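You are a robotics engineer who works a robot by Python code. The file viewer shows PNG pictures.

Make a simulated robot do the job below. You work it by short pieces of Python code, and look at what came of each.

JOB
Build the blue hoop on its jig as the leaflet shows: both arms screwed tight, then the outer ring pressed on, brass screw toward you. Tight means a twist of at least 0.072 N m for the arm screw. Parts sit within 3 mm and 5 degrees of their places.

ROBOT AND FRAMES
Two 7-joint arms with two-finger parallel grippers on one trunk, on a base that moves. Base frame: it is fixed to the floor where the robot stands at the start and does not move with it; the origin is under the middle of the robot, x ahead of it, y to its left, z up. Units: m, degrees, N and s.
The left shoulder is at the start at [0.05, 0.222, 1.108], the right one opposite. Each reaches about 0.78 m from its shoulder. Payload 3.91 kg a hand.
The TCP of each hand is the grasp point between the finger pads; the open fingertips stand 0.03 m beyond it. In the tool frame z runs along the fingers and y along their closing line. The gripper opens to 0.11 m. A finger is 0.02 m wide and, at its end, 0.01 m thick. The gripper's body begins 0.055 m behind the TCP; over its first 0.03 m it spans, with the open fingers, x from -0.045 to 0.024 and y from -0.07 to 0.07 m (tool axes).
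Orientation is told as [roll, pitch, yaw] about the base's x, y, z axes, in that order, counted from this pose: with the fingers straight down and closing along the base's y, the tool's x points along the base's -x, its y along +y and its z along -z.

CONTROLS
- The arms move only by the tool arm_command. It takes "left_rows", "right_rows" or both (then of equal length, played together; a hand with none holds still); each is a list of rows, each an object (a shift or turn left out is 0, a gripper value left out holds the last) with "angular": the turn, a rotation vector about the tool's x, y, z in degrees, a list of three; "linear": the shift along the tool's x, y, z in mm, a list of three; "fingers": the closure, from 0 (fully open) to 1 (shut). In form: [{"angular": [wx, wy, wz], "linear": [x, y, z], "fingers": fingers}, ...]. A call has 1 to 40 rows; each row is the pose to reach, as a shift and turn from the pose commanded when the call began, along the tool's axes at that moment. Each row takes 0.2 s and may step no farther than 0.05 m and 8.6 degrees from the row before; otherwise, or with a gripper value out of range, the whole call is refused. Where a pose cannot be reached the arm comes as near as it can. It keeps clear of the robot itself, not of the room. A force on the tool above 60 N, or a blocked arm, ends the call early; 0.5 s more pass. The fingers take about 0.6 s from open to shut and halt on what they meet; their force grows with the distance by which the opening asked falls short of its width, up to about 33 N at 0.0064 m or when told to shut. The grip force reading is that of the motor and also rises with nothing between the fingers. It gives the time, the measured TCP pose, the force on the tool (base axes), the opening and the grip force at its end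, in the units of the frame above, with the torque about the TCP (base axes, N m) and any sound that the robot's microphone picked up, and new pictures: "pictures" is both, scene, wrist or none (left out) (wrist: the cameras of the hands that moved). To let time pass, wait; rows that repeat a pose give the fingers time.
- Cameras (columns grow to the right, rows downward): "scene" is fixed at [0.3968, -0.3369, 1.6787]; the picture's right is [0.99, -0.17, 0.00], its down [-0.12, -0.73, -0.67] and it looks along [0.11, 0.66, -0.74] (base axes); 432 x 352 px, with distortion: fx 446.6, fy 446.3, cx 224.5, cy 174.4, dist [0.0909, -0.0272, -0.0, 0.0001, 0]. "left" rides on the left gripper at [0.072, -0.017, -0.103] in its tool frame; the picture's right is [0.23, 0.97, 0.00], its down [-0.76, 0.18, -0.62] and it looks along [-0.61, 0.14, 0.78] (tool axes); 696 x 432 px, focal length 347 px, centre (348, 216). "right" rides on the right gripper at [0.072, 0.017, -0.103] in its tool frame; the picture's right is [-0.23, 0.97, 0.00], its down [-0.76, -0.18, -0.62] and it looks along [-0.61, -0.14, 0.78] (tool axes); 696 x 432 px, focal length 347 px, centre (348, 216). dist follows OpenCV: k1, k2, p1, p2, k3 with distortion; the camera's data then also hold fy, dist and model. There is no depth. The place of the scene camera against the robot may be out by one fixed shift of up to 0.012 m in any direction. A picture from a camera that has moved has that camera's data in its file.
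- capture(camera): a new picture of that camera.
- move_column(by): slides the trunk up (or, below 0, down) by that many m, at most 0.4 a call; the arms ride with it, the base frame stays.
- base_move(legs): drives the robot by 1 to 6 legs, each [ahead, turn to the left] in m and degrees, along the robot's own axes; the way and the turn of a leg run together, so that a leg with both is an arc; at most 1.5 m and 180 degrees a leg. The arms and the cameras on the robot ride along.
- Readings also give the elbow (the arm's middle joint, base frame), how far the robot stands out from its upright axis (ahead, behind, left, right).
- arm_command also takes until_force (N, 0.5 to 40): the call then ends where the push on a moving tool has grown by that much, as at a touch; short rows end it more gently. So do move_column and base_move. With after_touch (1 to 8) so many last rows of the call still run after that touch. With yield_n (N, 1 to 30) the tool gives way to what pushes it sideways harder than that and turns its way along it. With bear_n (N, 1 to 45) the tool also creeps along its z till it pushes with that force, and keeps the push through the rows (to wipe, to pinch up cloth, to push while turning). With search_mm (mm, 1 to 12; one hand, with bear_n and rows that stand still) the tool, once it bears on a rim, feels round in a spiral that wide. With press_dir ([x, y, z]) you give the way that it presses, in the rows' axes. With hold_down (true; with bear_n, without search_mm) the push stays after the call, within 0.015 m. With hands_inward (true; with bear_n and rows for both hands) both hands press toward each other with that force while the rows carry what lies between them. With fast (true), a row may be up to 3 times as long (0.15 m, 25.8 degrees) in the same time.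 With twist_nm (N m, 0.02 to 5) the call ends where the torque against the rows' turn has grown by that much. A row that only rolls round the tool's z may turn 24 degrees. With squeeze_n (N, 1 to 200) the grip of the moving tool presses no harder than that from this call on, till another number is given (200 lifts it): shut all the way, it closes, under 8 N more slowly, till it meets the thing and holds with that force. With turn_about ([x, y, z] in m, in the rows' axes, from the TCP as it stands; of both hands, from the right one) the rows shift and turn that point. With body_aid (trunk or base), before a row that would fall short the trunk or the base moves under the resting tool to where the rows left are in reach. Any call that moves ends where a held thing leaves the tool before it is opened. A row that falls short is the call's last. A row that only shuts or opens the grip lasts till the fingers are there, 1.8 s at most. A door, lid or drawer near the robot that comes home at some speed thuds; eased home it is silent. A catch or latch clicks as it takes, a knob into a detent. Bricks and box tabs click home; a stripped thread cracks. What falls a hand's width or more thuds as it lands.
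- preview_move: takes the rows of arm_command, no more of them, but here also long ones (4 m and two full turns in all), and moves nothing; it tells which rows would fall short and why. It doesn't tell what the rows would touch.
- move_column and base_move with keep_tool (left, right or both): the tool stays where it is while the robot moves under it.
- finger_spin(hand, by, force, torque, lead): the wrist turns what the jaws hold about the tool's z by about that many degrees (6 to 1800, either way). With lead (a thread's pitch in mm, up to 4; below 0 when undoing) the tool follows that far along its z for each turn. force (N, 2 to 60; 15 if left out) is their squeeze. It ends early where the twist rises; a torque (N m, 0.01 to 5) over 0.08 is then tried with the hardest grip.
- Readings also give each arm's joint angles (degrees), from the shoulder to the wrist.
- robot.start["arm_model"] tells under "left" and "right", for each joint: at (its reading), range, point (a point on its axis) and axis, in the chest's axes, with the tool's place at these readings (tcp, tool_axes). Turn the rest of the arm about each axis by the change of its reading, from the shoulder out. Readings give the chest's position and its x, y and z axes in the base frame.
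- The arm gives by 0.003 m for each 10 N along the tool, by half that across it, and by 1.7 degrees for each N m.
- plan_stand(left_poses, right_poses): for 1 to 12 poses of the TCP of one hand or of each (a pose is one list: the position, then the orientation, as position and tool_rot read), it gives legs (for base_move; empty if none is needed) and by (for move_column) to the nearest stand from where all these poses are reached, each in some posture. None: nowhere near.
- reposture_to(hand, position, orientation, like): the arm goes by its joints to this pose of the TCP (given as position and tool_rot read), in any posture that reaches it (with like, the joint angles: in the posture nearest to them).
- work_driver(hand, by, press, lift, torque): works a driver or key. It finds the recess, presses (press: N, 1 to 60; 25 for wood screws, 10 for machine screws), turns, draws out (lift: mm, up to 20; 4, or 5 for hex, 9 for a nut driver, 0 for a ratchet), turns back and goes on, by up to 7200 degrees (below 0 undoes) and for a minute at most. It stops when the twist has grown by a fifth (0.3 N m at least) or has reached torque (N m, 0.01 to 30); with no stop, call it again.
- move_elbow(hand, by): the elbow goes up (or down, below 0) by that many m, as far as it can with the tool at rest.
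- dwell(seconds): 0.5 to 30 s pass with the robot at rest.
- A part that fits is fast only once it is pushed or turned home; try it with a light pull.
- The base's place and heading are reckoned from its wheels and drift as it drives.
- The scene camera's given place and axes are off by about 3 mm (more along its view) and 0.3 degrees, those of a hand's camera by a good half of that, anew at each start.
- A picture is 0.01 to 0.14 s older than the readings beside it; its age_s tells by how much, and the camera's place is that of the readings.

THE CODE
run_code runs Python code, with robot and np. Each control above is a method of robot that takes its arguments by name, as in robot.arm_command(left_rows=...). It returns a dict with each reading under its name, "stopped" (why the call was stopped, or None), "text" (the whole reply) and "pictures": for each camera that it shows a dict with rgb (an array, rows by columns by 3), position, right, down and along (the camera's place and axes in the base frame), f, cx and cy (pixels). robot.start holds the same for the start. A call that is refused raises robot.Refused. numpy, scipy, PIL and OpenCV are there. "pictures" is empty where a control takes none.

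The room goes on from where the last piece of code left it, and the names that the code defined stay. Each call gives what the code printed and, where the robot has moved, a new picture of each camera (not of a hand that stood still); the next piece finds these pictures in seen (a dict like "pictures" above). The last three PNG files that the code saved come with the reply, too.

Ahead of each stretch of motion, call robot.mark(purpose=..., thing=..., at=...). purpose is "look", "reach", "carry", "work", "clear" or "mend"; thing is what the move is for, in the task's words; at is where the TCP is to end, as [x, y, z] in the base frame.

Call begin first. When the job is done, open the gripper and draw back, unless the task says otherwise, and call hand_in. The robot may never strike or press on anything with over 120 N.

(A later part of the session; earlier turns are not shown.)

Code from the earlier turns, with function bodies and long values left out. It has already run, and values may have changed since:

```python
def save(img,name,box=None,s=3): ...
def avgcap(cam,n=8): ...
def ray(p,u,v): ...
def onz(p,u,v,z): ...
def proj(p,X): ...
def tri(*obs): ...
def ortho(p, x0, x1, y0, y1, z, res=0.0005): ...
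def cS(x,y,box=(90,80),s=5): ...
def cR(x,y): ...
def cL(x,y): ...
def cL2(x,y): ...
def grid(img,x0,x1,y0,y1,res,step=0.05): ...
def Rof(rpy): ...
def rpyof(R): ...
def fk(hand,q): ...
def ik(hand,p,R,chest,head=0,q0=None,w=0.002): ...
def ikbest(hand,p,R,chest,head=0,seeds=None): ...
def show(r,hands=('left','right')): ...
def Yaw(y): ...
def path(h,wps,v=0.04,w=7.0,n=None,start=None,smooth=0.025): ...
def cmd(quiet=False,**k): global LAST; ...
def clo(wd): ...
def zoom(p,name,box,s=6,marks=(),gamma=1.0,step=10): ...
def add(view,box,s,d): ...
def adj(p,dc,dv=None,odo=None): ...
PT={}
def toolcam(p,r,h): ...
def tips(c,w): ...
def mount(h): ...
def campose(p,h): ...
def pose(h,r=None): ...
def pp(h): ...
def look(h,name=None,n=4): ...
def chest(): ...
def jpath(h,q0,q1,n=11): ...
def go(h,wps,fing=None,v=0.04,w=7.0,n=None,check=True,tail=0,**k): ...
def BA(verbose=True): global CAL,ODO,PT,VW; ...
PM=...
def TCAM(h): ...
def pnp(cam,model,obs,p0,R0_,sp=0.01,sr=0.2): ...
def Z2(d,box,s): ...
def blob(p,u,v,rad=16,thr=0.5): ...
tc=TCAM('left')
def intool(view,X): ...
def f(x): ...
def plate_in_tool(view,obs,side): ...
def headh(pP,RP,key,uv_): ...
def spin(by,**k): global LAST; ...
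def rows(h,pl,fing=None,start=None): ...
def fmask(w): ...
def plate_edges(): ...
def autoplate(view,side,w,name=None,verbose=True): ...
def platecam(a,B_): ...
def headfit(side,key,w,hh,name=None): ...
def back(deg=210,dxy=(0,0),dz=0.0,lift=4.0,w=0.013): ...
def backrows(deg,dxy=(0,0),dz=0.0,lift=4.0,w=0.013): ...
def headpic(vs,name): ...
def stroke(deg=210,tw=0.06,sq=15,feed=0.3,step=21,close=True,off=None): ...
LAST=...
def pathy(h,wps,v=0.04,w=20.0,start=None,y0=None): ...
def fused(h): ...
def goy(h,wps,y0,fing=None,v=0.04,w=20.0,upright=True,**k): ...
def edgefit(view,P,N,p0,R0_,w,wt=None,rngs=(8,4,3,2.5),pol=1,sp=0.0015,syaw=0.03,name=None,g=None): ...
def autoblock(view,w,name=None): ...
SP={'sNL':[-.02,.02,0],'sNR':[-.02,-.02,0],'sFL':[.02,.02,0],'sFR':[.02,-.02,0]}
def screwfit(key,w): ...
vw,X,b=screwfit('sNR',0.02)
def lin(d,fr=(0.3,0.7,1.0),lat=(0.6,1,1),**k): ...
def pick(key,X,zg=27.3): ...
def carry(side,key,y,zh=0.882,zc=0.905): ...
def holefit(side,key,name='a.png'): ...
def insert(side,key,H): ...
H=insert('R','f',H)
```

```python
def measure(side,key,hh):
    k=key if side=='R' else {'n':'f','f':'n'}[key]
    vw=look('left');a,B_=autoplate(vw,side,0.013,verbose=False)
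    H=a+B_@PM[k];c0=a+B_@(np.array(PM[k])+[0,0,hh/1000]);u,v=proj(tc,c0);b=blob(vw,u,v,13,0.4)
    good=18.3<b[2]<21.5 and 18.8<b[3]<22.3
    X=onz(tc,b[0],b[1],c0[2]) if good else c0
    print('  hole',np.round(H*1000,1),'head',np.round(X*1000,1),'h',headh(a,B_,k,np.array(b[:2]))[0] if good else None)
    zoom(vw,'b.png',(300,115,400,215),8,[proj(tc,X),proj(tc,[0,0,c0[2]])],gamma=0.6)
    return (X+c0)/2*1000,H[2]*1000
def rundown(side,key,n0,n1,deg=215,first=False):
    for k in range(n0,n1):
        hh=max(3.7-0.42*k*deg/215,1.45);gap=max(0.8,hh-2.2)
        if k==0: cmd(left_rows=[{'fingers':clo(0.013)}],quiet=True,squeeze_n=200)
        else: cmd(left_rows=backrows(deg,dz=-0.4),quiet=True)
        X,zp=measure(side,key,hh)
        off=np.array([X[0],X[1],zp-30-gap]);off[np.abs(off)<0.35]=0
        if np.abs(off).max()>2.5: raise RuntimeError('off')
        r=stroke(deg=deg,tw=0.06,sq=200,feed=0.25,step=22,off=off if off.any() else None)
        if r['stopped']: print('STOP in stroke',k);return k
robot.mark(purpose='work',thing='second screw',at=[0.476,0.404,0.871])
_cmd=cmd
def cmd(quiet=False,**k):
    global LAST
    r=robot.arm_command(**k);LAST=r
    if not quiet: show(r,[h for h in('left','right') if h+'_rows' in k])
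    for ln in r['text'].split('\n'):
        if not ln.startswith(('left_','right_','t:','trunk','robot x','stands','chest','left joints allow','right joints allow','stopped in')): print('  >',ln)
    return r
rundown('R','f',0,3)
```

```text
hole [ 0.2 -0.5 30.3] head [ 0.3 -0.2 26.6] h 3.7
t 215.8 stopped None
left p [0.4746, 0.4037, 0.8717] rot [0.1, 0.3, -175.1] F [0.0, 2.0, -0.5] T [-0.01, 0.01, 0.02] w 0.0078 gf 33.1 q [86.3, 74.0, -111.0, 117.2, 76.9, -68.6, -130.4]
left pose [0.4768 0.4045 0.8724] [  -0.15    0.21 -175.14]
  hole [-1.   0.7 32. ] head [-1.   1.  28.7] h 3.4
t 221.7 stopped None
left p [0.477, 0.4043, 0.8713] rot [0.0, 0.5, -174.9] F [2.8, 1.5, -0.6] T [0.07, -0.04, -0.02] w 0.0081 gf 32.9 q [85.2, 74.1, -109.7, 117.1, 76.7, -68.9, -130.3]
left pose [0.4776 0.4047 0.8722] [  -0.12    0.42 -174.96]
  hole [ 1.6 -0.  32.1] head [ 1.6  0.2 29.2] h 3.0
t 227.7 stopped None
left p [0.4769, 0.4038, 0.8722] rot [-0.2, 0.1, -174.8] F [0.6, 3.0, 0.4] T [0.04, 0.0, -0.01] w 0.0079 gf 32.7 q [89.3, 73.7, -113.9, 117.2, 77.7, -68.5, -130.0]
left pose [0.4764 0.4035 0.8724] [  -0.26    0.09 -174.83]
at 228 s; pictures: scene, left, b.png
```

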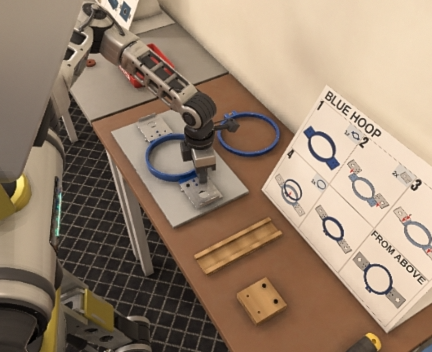

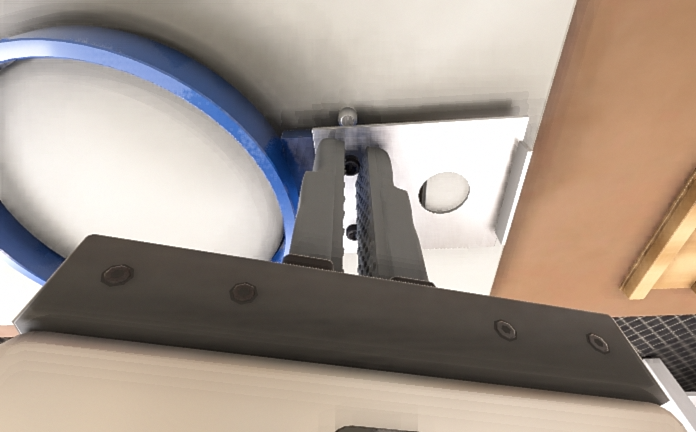

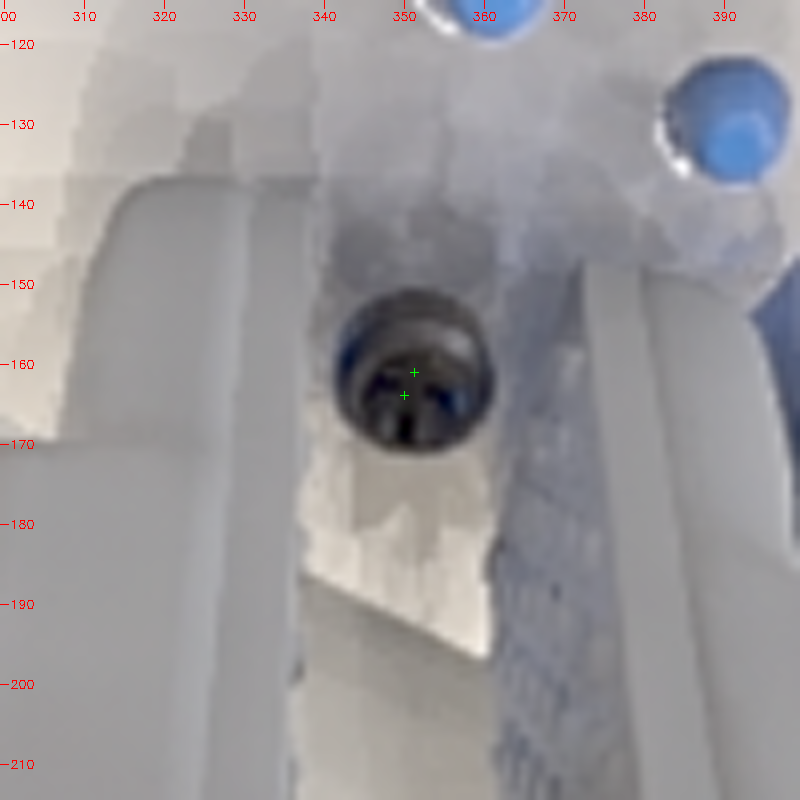

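```python
def rundown(side,key,n0,n1,deg=215):
    for k in range(n0,n1):
        hh=max(3.7-0.42*k*deg/215,1.45);gap=max(0.9,hh-2.2)
        if k==0: cmd(left_rows=[{'fingers':clo(0.013)}],quiet=True,squeeze_n=200)
        else: cmd(left_rows=backrows(deg,dz=-0.1),quiet=True)
        X,zp=measure(side,key,hh)
        off=np.array([X[0],X[1],zp-30-gap])
        if np.abs(off).max()>2.5: raise RuntimeError('off')
        off[np.abs(off)<[0.7,0.7,0.45]]=0;off*=[0.5,0.5,0.8]
        r=stroke(deg=deg,tw=0.06,sq=200,feed=0.15,step=22,off=off if off.any() else None)
        if r['stopped']: print('STOP in stroke',k);return k
rundown('R','f',3,7)
```

```text
hole [-1.2 -1.3 30.3] head [-1.  -0.9 27.9] h 2.3
t 233.9 stopped None
left p [0.4778, 0.4041, 0.8711] rot [-0.1, 0.3, -174.9] F [2.0, 3.5, -0.7] T [0.13, -0.06, 0.02] w 0.0078 gf 32.4 q [87.3, 73.7, -111.6, 117.0, 77.4, -69.0, -130.3]
left pose [0.4785 0.4048 0.8721] [  -0.21    0.17 -174.9 ]
  hole [-0.7  0.  31.5] head [-0.7  0.3 29.5] h 2.1
t 240.1 stopped None
left p [0.4768, 0.4052, 0.8715] rot [-0.1, 0.4, -175.1] F [1.0, 2.3, 2.5] T [0.06, -0.07, 0.0] w 0.0073 gf 33.0 q [89.0, 73.8, -113.5, 117.1, 77.7, -68.4, -130.4]
left pose [0.4779 0.4044 0.8735] [  -0.01    0.27 -174.97]
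  hole [ 0.7  0.4 29.9] head [ 0.8  0.7 28.3] h 1.6
t 246.4 stopped None
left p [0.4766, 0.4039, 0.8711] rot [0.0, 0.4, -175.1] F [3.7, 1.0, 0.6] T [0.06, -0.07, 0.0] w 0.0075 gf 32.8 q [89.6, 73.9, -114.4, 117.4, 77.5, -67.9, -130.4]
left pose [0.4761 0.4042 0.8723] [   0.02    0.45 -175.14]
  hole [-1.8 -0.3 29.6] head [-1.5 -0.  28.1] h 1.1
t 252.7 stopped stopped in row 12 (left hand): the torque grew by the amount asked; the commanded pose is now the measured one
left p [0.4757, 0.4046, 0.8718] rot [-0.2, 0.2, -146.0] F [0.1, -0.1, -0.4] T [0.03, 0.01, -0.06] w 0.0075 gf 33.3 q [87.2, 73.9, -111.5, 117.3, 77.2, -69.1, -101.1]
left pose [0.4765 0.4036 0.8731] [  -0.2     0.24 -145.84]
STOP in stroke 6
at 253 s; pictures: scene, left, b.png
```

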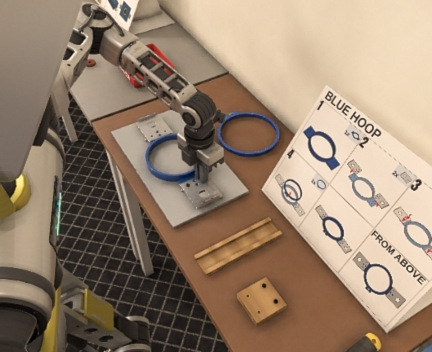

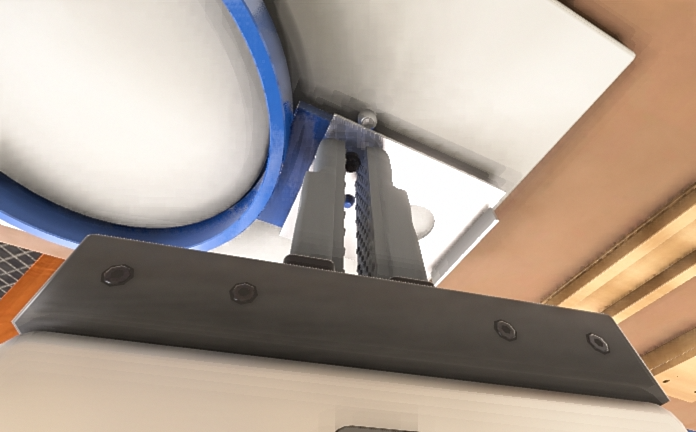

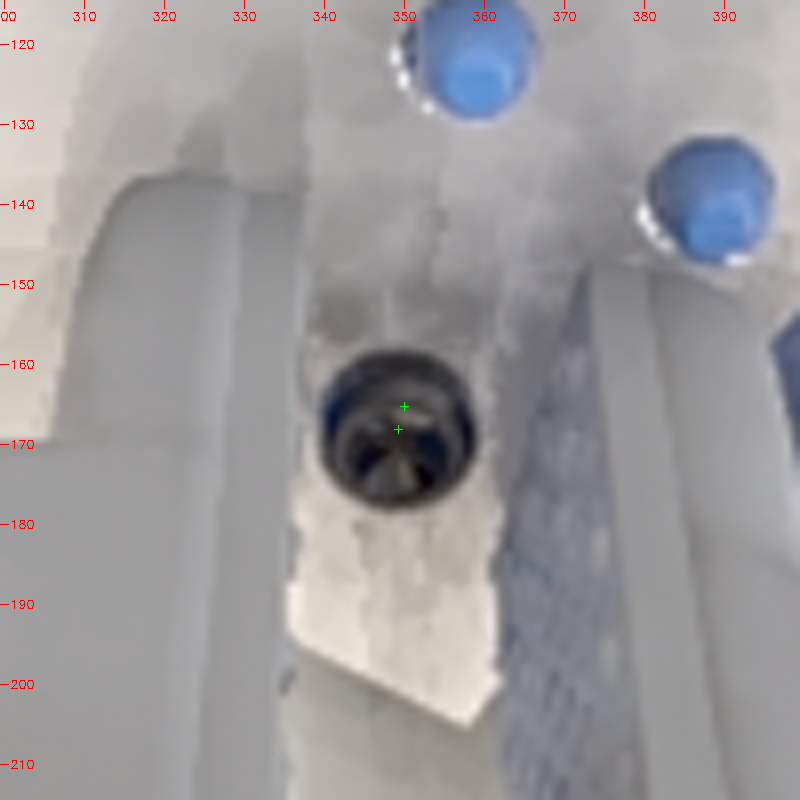

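```python
def fetch(key,y0,yt=40):
    cmd(left_rows=[{'fingers':clo(0.013)}],quiet=True)
    p,_=fused('left');s=PT[key];e=np.r_[s[:2],0.905];d=e-p;d[2]=0;d/=np.linalg.norm(d)
    robot.mark(purpose='reach',thing='next screw',at=[float(s[0]),float(s[1]),0.869])
    goy('left',[(p+[0,0,0.012],y0+5),(p+[0,0,0.034]+d*0.012,y0+25),(e-d*0.04,yt-22),(np.r_[s[:2],0.888],yt-3),(np.r_[s[:2],0.884],yt)],y0,fing=lambda i,n:None if i<6 else clo(0.02),w=8.2)
    vw,X,b=screwfit(key,0.02)
    if np.hypot(X[0],X[1])>5: raise RuntimeError('off')
    return pick(key,X)
c0=fetch('sFL',-146,44)
```

```text
t 258.6 stopped None
left p [0.5626, 0.095, 0.8812] rot [0.2, -0.1, 44.1] F [-0.3, 0.3, -0.7] T [0.04, -0.01, 0.02] w 0.0204 gf 0.0 q [80.5, 15.1, -98.8, 88.5, 80.9, -78.8, 117.9]
left pose [0.5628 0.0929 0.8814] [ 0.17 -0.11 44.11]
   err mm [ 0.1 -1.  -2.6]
  edge fit n 57 med 0.24 dx [ 1.1 -1.2 -1. ] rot [-0.15 -0.25  0.2 ]
  model [ 0.25 -0.31 38.65] head [ 0.04 -0.78 38.65] [348.3 153.2  19.5  19.8 135.5]
  edge fit n 56 med 0.24 dx [ 0.5  0.2 -1.4] rot [-0.1  -0.32  0.18]
  model [ 0.36  0.49 29.28] head [ 0.13  0.02 29.28] [350.2 163.7  20.2  20.6   6.5]
t 260.4 stopped None
left p [0.5623, 0.0935, 0.8688] rot [0.2, -0.2, 43.9] F [-0.2, -0.2, 0.9] T [-0.01, -0.03, 0.01] w 0.0078 gf 19.9 q [79.2, 14.7, -99.4, 87.4, 79.8, -77.8, 117.4]
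  edge fit n 54 med 0.24 dx [ 0.7  0.5 -1.1] rot [-0.19 -0.26  0.21]
  held at [ 0.67  0.21 26.52]
at 260 s; pictures: scene, left, a.png
```

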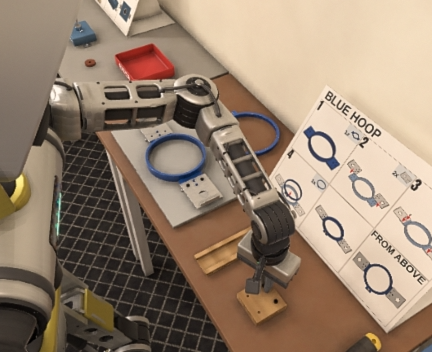

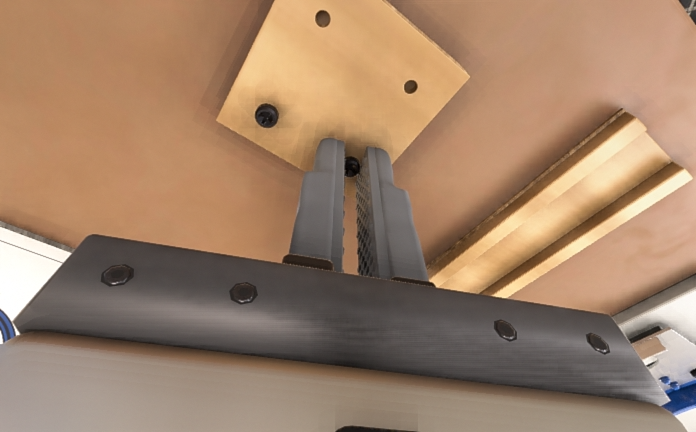

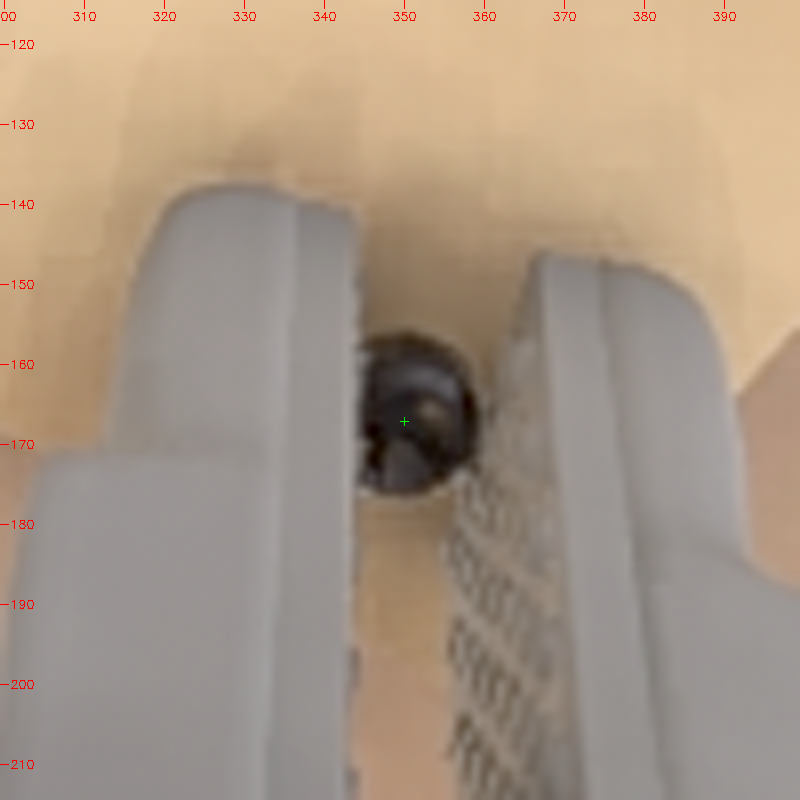

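```python
def carry(side,key,y,zh=0.882,zc=0.912):
    h=PT['h'+side+key];p,_=fused('left');e=np.r_[h[:2],p[2]];d=e-p;d/=np.linalg.norm(d)
    robot.mark(purpose='carry',thing='screw into the %s arm'%('right' if side=='R' else 'left'),at=[float(h[0]),float(h[1]),0.872])
    goy('left',[(p+[0,0,0.008],y),(p+[0,0,0.02]+d*0.004,y),(np.r_[(p+d*0.07)[:2],zc],y),(np.r_[(e-d*0.045)[:2],zc],y),(np.r_[(e-d*0.003)[:2],zh+0.014],y),(np.r_[h[:2],zh+0.003],y),(np.r_[h[:2],zh],y)],y,v=0.036,w=8)
carry('L','f',44);H=holefit('L','f')
vw=look('left');a,B_=autoplate(vw,'L',0.0082,'b.png')
```

```text
t 264.7 stopped None
left p [0.3995, 0.599, 0.8815] rot [-0.1, 0.1, 44.0] F [0.8, -0.6, 0.3] T [0.01, -0.01, 0.01] w 0.0078 gf 20.3 q [78.3, 101.2, -101.0, 104.0, 86.9, -67.7, 45.8]
left pose [0.4001 0.5982 0.8815] [-0.18  0.2  43.92]
   err mm [ 0.2 -0.8 -0.5]
  plate fit n 109 26 med 0.27 dx [ 0.4 -1.9 -0.2] rot [-0.03 -0.01  0.04]
  hole [ 0.08 -1.01 40.43]
  plate fit n 109 26 med 0.26 dx [ 0.4 -1.9 -0.2] rot [-0.03 -0.01  0.03]
at 265 s; pictures: scene, left, a.png, b.png
```

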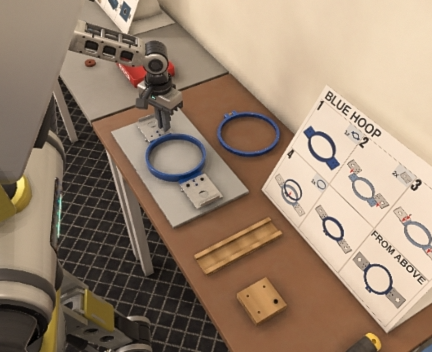

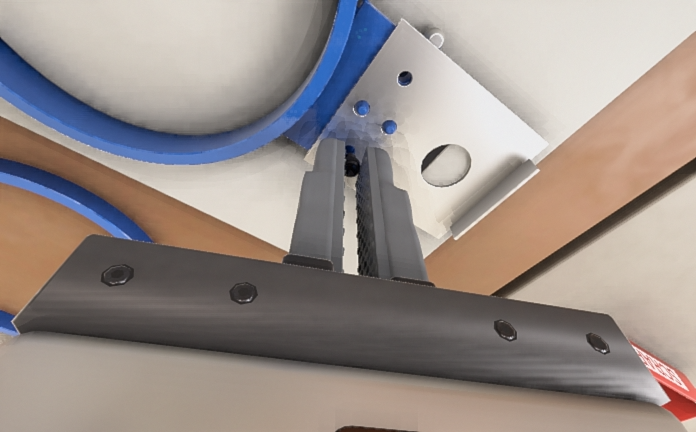

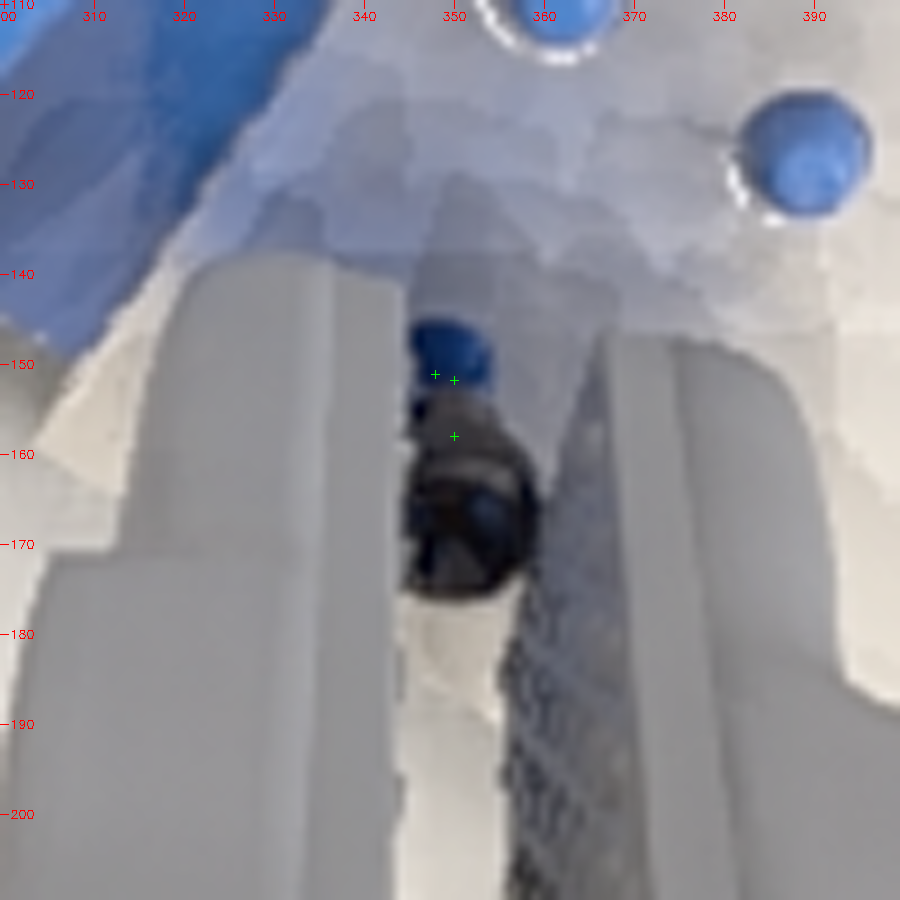

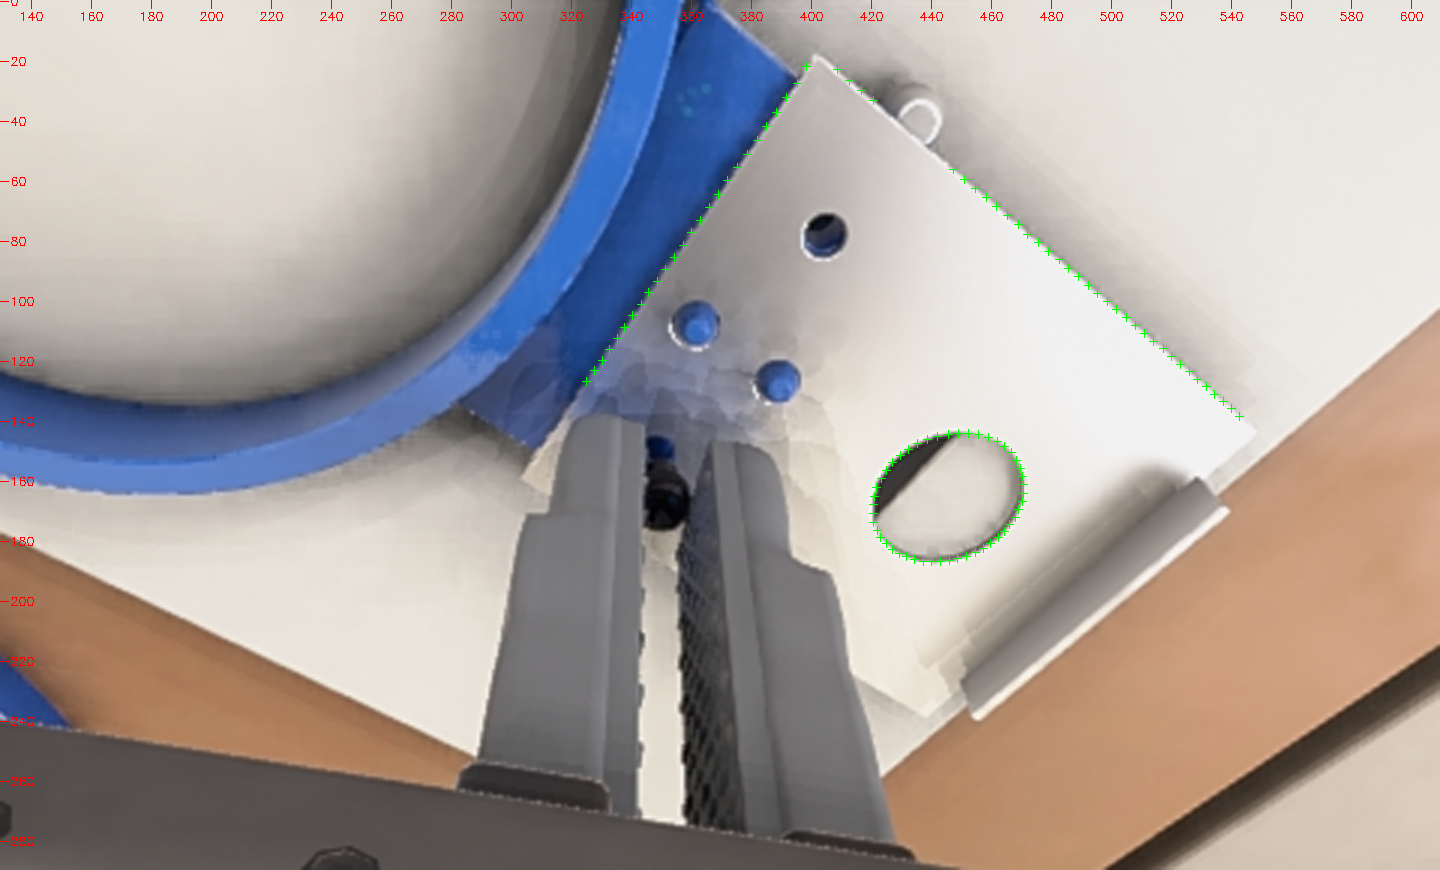

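```python
H=insert('L','f',H+[0.25,0.25,0])
```

```text
plate fit n 108 25 med 0.27 dx [ 0.9 -1.4 -0.6] rot [-0.04 -0.01  0.05]
  hole [ 0.04 -1.06 36.78]
t 267.1 stopped stopped in row 7 (left hand): the force on the tool changed by as much as was asked; the commanded pose now lies on the row's line, as far along as the tool got
left p [0.4001, 0.5987, 0.8752] rot [0.0, 0.1, 44.0] F [0.1, 0.5, -0.3] T [-0.01, 0.0, 0.0] w 0.0078 gf 19.9 q [77.7, 100.3, -101.7, 103.3, 86.8, -66.3, 46.2]
  plate fit n 108 25 med 0.23 dx [-0.7 -2.4 -1.3] rot [-0.07 -0.01  0.15]
  hole [ 0.74  0.61 33.56]
at 267 s; pictures: scene, left, b.png, a.png
```

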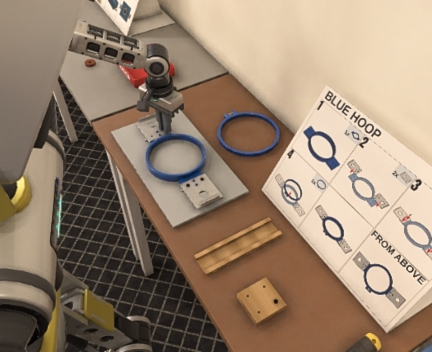

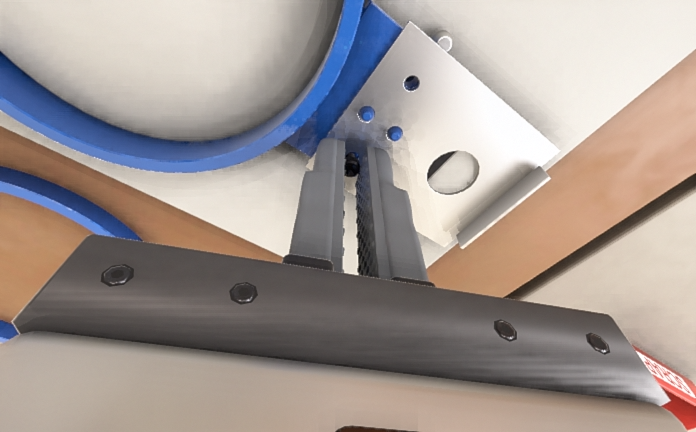

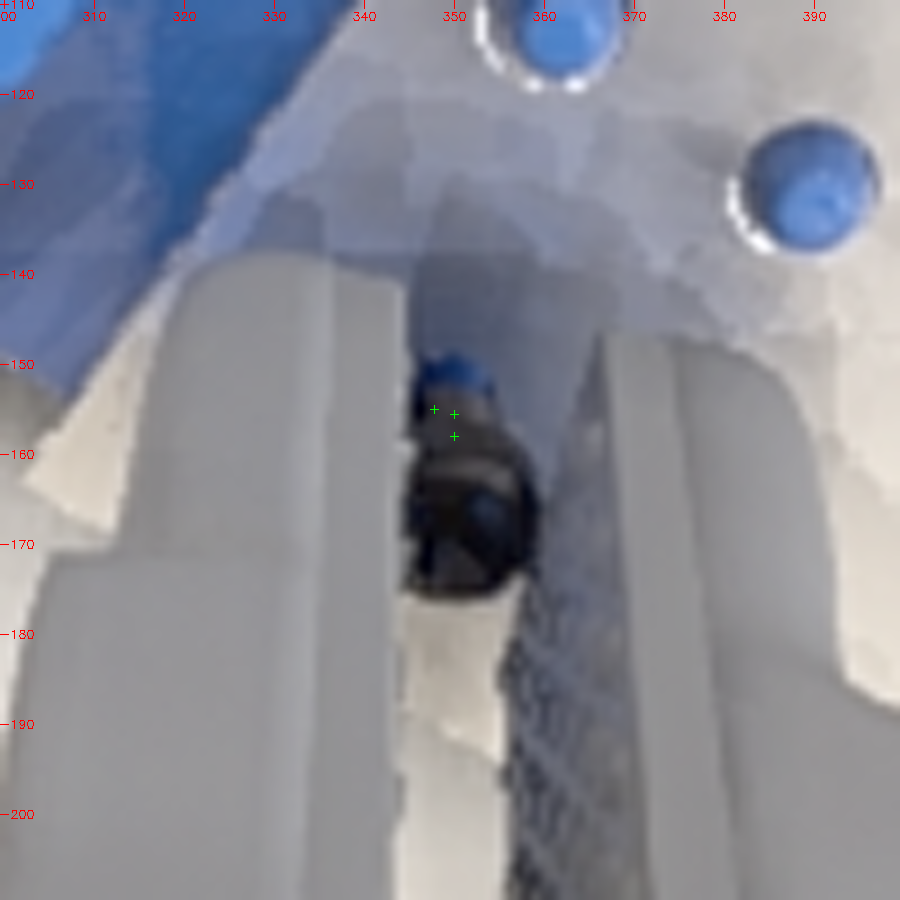

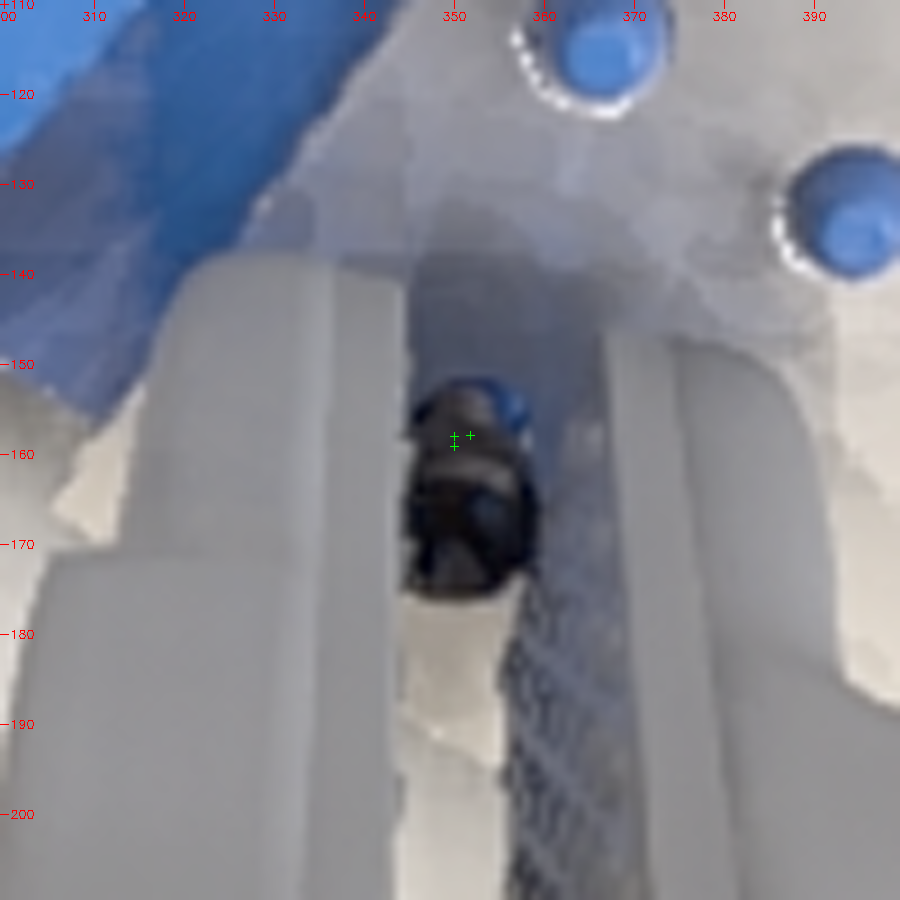

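```python
r=cmd(left_rows=[{'linear':[0.7,0.6,float(z)]} for z in(0,0.7,1.4,2.1,2.8,3.5,4.2)],until_force=2.5)
H=holefit('L','f')
```

```text
t 268.7 stopped stopped in row 6 (left hand): the force on the tool changed by as much as was asked; the commanded pose now lies on the row's line, as far along as the tool got
left p [0.4008, 0.5984, 0.871] rot [0.0, 0.1, 44.0] F [-0.8, -0.1, 0.3] T [0.05, -0.02, -0.03] w 0.0078 gf 19.9 q [77.3, 100.2, -102.0, 103.4, 86.6, -65.8, 46.3]
  plate fit n 107 24 med 0.25 dx [ 1.8 -1.8 -0.7] rot [-0.06 -0.   -0.01]
  hole [-0.11  0.1  30.56]
at 269 s; pictures: scene, a.png
```

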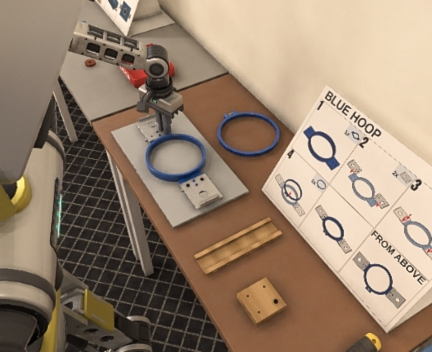

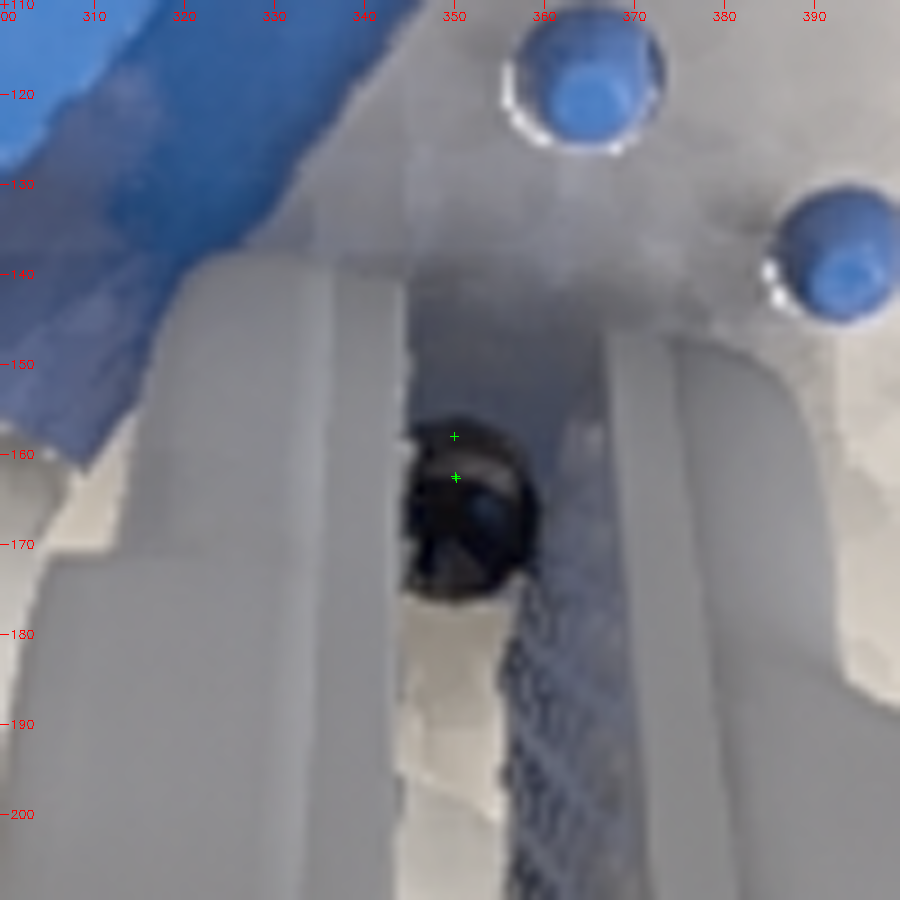

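```python
robot.mark(purpose='work',thing='third screw',at=[0.4005,0.5985,0.871])
k=rundown('L','f',0,1,deg=187)
if k is None: k=rundown('L','f',1,4,deg=184)
```

```text
hole [ 0.4  1.2 30.9] head [ 0.6  1.  27.2] h 3.4
t 272.1 stopped None
left p [0.3981, 0.5971, 0.8724] rot [0.0, -0.3, -143.0] F [-2.0, 0.2, -0.3] T [0.02, 0.12, -0.01] w 0.0075 gf 33.1 q [71.7, 100.5, -96.5, 103.7, 87.6, -65.5, -140.7]
left pose [0.3995 0.5982 0.8733] [   0.14   -0.28 -142.98]
  hole [-0.5 -1.2 32.5] head [-0.2 -1.2 29.2] h 2.9
t 277.7 stopped None
left p [0.4008, 0.5979, 0.8718] rot [0.0, -0.2, -143.2] F [0.6, -0.1, 3.3] T [0.01, 0.01, 0.01] w 0.0076 gf 33.6 q [71.4, 100.2, -96.7, 103.5, 87.4, -65.0, -140.8]
left pose [0.4004 0.598  0.8721] [   0.09   -0.12 -143.18]
  hole [ 1.   0.8 31.8] head [ 0.7  0.5 28.8] h 3.4
t 283.2 stopped None
left p [0.3996, 0.5981, 0.8714] rot [0.1, -0.2, -143.1] F [0.2, 0.0, 2.7] T [0.05, 0.0, 0.02] w 0.008 gf 33.1 q [73.1, 100.3, -98.1, 103.6, 87.2, -65.4, -140.7]
left pose [0.3998 0.597  0.8714] [   0.02   -0.16 -143.05]
  hole [ 0.4  0.4 30.3] head [ 0.3  0.2 27.7] h 2.7
t 289.1 stopped None
left p [0.4006, 0.5976, 0.8732] rot [0.0, 0.0, -143.3] F [0.2, 3.2, -1.0] T [0.04, 0.01, 0.01] w 0.0078 gf 32.5 q [70.8, 100.4, -95.8, 103.8, 87.4, -65.3, -140.6]
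left pose [0.4007 0.597  0.874 ] [  -0.02   -0.08 -143.09]
at 289 s; pictures: scene, left, b.png
```

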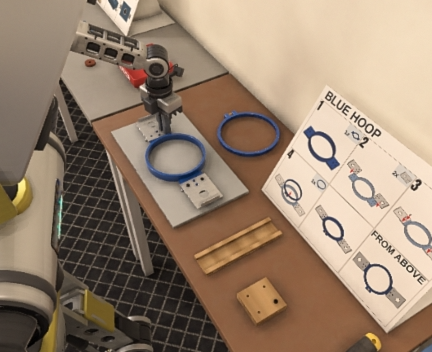

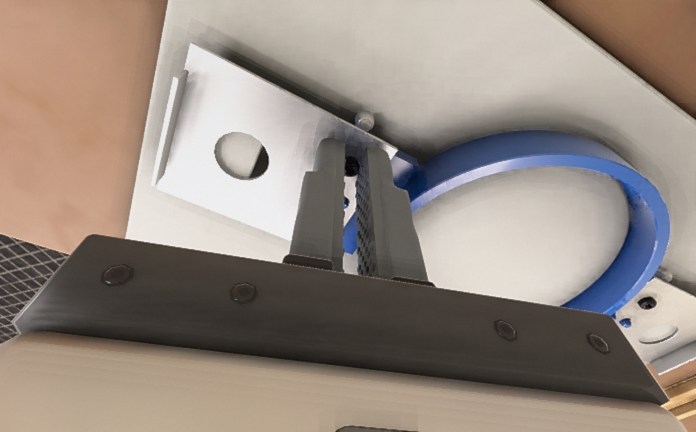

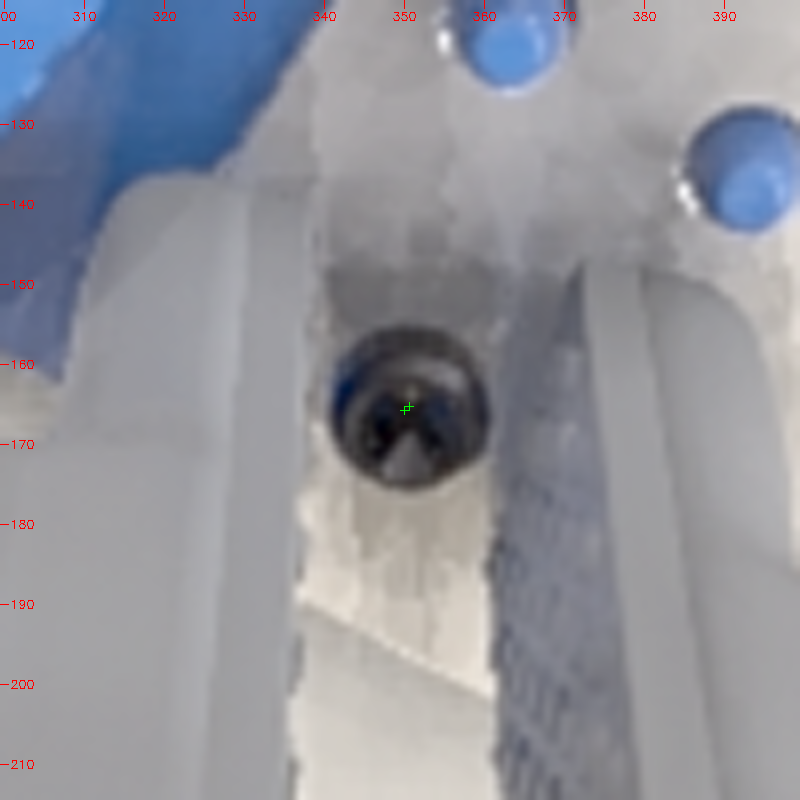

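```python
k=rundown('L','f',4,9,deg=184)
```

```text
hole [ 0.6  2.1 31.9] head [ 0.2  2.  29.6] h 2.9
t 294.9 stopped None
left p [0.3994, 0.5986, 0.8708] rot [0.1, 0.0, -143.3] F [2.4, -0.1, -0.3] T [0.02, -0.04, 0.0] w 0.0078 gf 33.3 q [69.9, 100.3, -95.6, 103.7, 87.3, -64.4, -140.7]
left pose [0.3995 0.5962 0.8705] [   0.01   -0.09 -143.36]
  hole [ 1.2 -0.6 30. ] head [ 1.4 -0.8 28.1] h 1.5
t 300.6 stopped None
left p [0.3998, 0.5979, 0.871] rot [0.1, -0.2, -143.1] F [0.4, 0.1, 0.6] T [-0.05, 0.02, 0.0] w 0.0078 gf 33.0 q [72.2, 100.3, -97.4, 103.6, 87.4, -65.1, -140.7]
left pose [0.4008 0.5977 0.8724] [   0.13   -0.27 -143.1 ]
  hole [ 0.  -0.2 31.1] head [-0.2 -0.4 29.5] h 1.9
t 306.1 stopped None
left p [0.4001, 0.5969, 0.8716] rot [0.2, 0.1, -143.1] F [2.9, 1.7, -0.1] T [0.16, -0.04, 0.01] w 0.0071 gf 33.2 q [72.6, 100.4, -98.1, 103.6, 87.1, -64.5, -140.7]
left pose [0.4    0.5976 0.8705] [   0.27    0.11 -143.06]
  hole [-0.1 -0.9 31.8] head [-0.  -1.1 30.4] h 1.2
t 311.6 stopped stopped in row 11 (left hand): the torque grew by the amount asked; the commanded pose is now the measured one
left p [0.3981, 0.5962, 0.8715] rot [-0.1, -0.5, -110.9] F [-0.1, 0.0, 0.5] T [-0.01, -0.01, 0.03] w 0.0073 gf 33.4 q [62.0, 100.7, -88.1, 104.1, 89.1, -64.0, -108.5]
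left pose [0.3981 0.5976 0.872 ] [  -0.07   -0.38 -110.8 ]
STOP in stroke 7
at 312 s; pictures: scene, left, b.png
```

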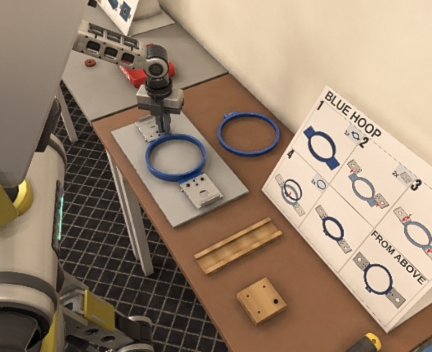

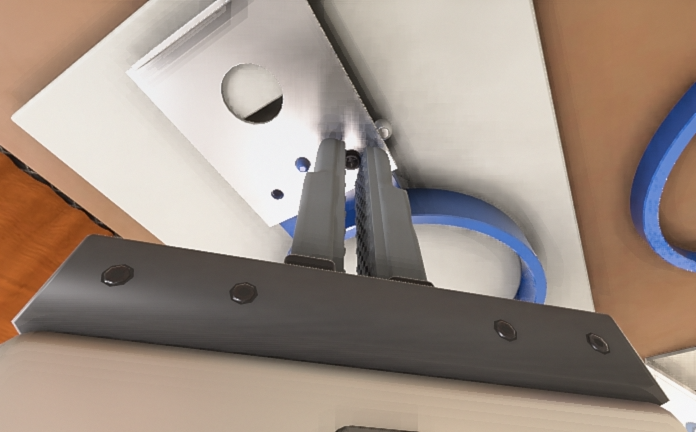

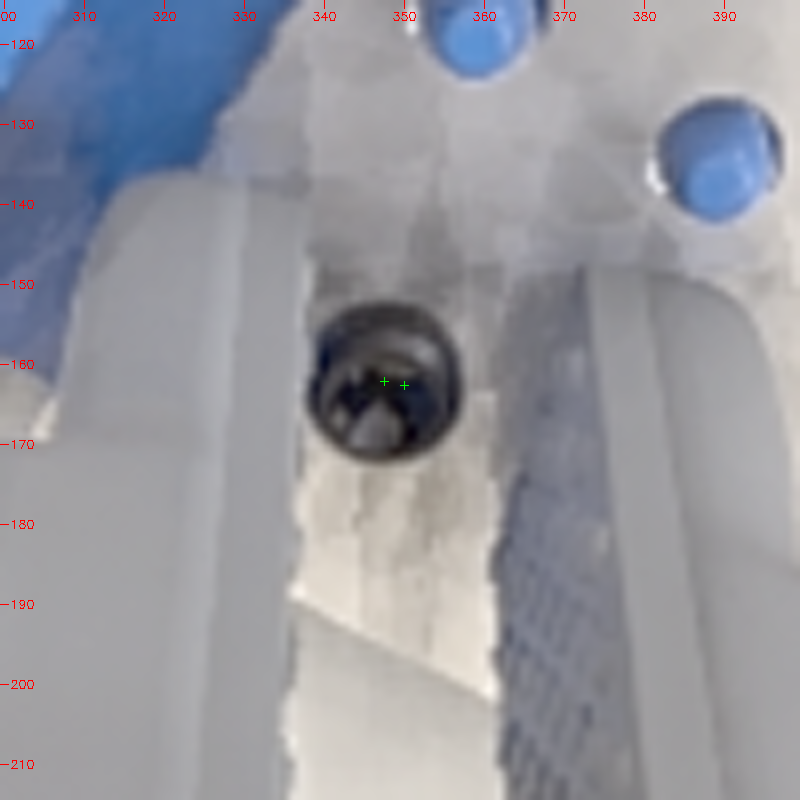

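```python
def fetch(key,y0,yt=40):
    cmd(left_rows=[{'fingers':clo(0.011)}],quiet=True)
    p,_=fused('left');s=PT[key];e=np.r_[s[:2],0.91];d=e-p;d[2]=0;d/=np.linalg.norm(d)
    robot.mark(purpose='reach',thing='next screw',at=[float(s[0]),float(s[1]),0.869])
    goy('left',[(p+[0,0,0.014],y0+1),(p+[0,0,0.036]+d*0.006,y0+14),(e-d*0.05,yt-18),(np.r_[s[:2],0.89],yt-3),(np.r_[s[:2],0.884],yt)],y0,fing=lambda i,n:None if i<6 else clo(0.02),w=8.2)
    vw,X,b=screwfit(key,0.02)
    if np.hypot(X[0],X[1])>5: raise RuntimeError('off')
    return pick(key,X)
c0=fetch('sFR',-111,42)
```

```text
t 317.1 stopped None
left p [0.5767, 0.0541, 0.8824] rot [0.4, -0.2, 42.2] F [0.3, -0.4, 0.2] T [0.03, 0.0, -0.01] w 0.0199 gf 0.0 q [68.7, 6.8, -80.3, 79.1, 67.9, -92.9, 111.0]
left pose [0.5775 0.054  0.8829] [ 0.35 -0.2  42.27]
   err mm [-0.1 -2.7 -1.1]
  edge fit n 65 med 0.12 dx [ 1.  -0.7 -0. ] rot [-0.15 -0.13  0.03]
  model [-0.89  1.26 41.01] head [-1.54  0.74 41.01] [350.8 154.3  19.   19.7   6.1]
  edge fit n 64 med 0.13 dx [0.4 0.4 0.1] rot [-0.25 -0.1  -0.05]
  model [ 1.69  1.47 26.74] head [ 1.25  1.1  26.74] [353.3 164.9  20.6  20.8 160.1]
t 319.0 stopped None
left p [0.5775, 0.0581, 0.8689] rot [0.3, -0.2, 42.1] F [-0.2, -0.1, 0.6] T [-0.01, 0.0, -0.02] w 0.008 gf 22.2 q [67.4, 7.1, -80.9, 78.7, 66.8, -91.6, 110.5]
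  edge fit n 60 med 0.12 dx [ 1.5 -0.6 -0.2] rot [0.02 0.02 0.06]
  held at [ 0.05 -0.2  28.41]
at 319 s; pictures: scene, left, a.png
```

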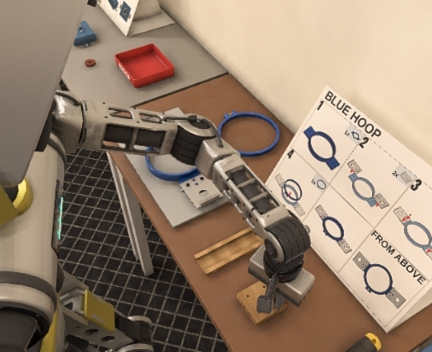

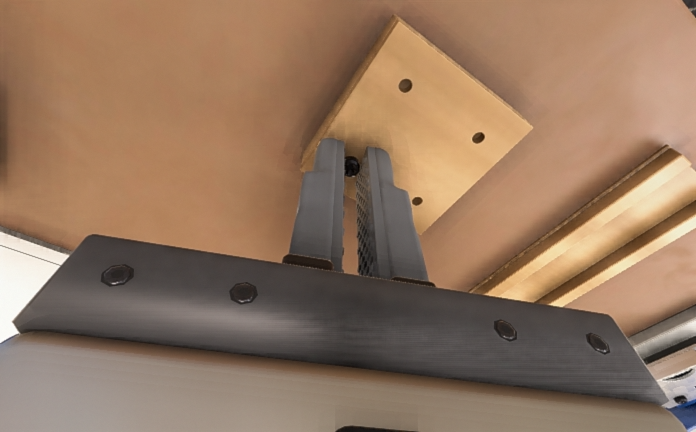

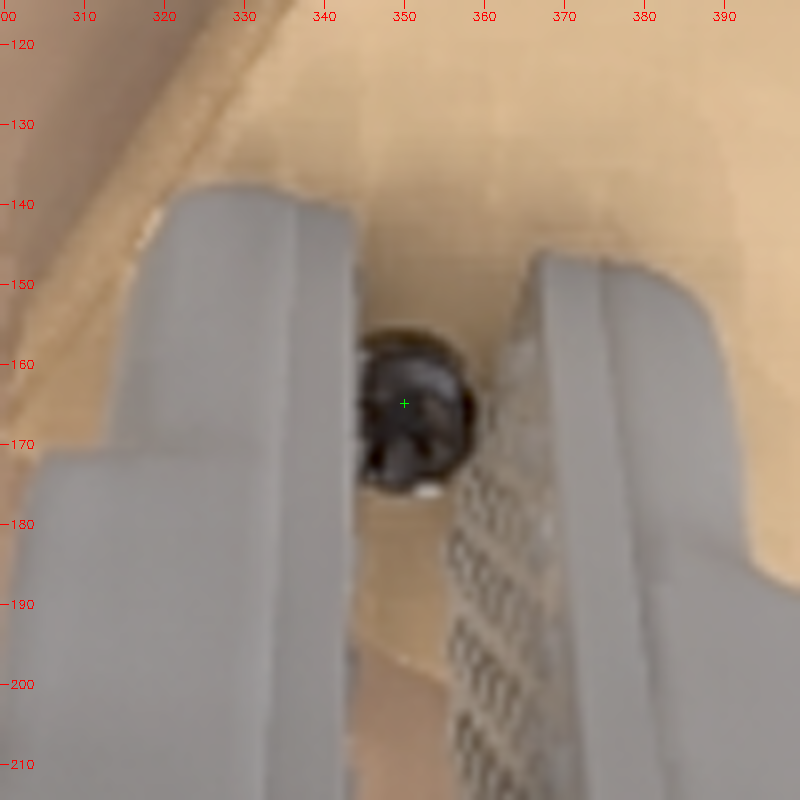

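```python
carry('L','n',42,zh=0.883);H=holefit('L','n')
```

```text
t 323.3 stopped None
left p [0.3623, 0.584, 0.8823] rot [-0.6, 0.0, 41.6] F [-1.2, -0.5, 0.3] T [0.02, 0.04, 0.01] w 0.008 gf 22.0 q [52.1, 108.7, -82.5, 112.6, 90.3, -58.9, 45.0]
left pose [0.3625 0.5837 0.8813] [-0.49 -0.12 41.66]
   err mm [ 0.2 -0.2 -1.7]
  plate fit n 56 19 med 0.17 dx [1.  0.2 0.5] rot [-0.08  0.05 -0.23]
  hole [ 0.83  0.91 40.97]
at 323 s; pictures: scene, left, a.png
```

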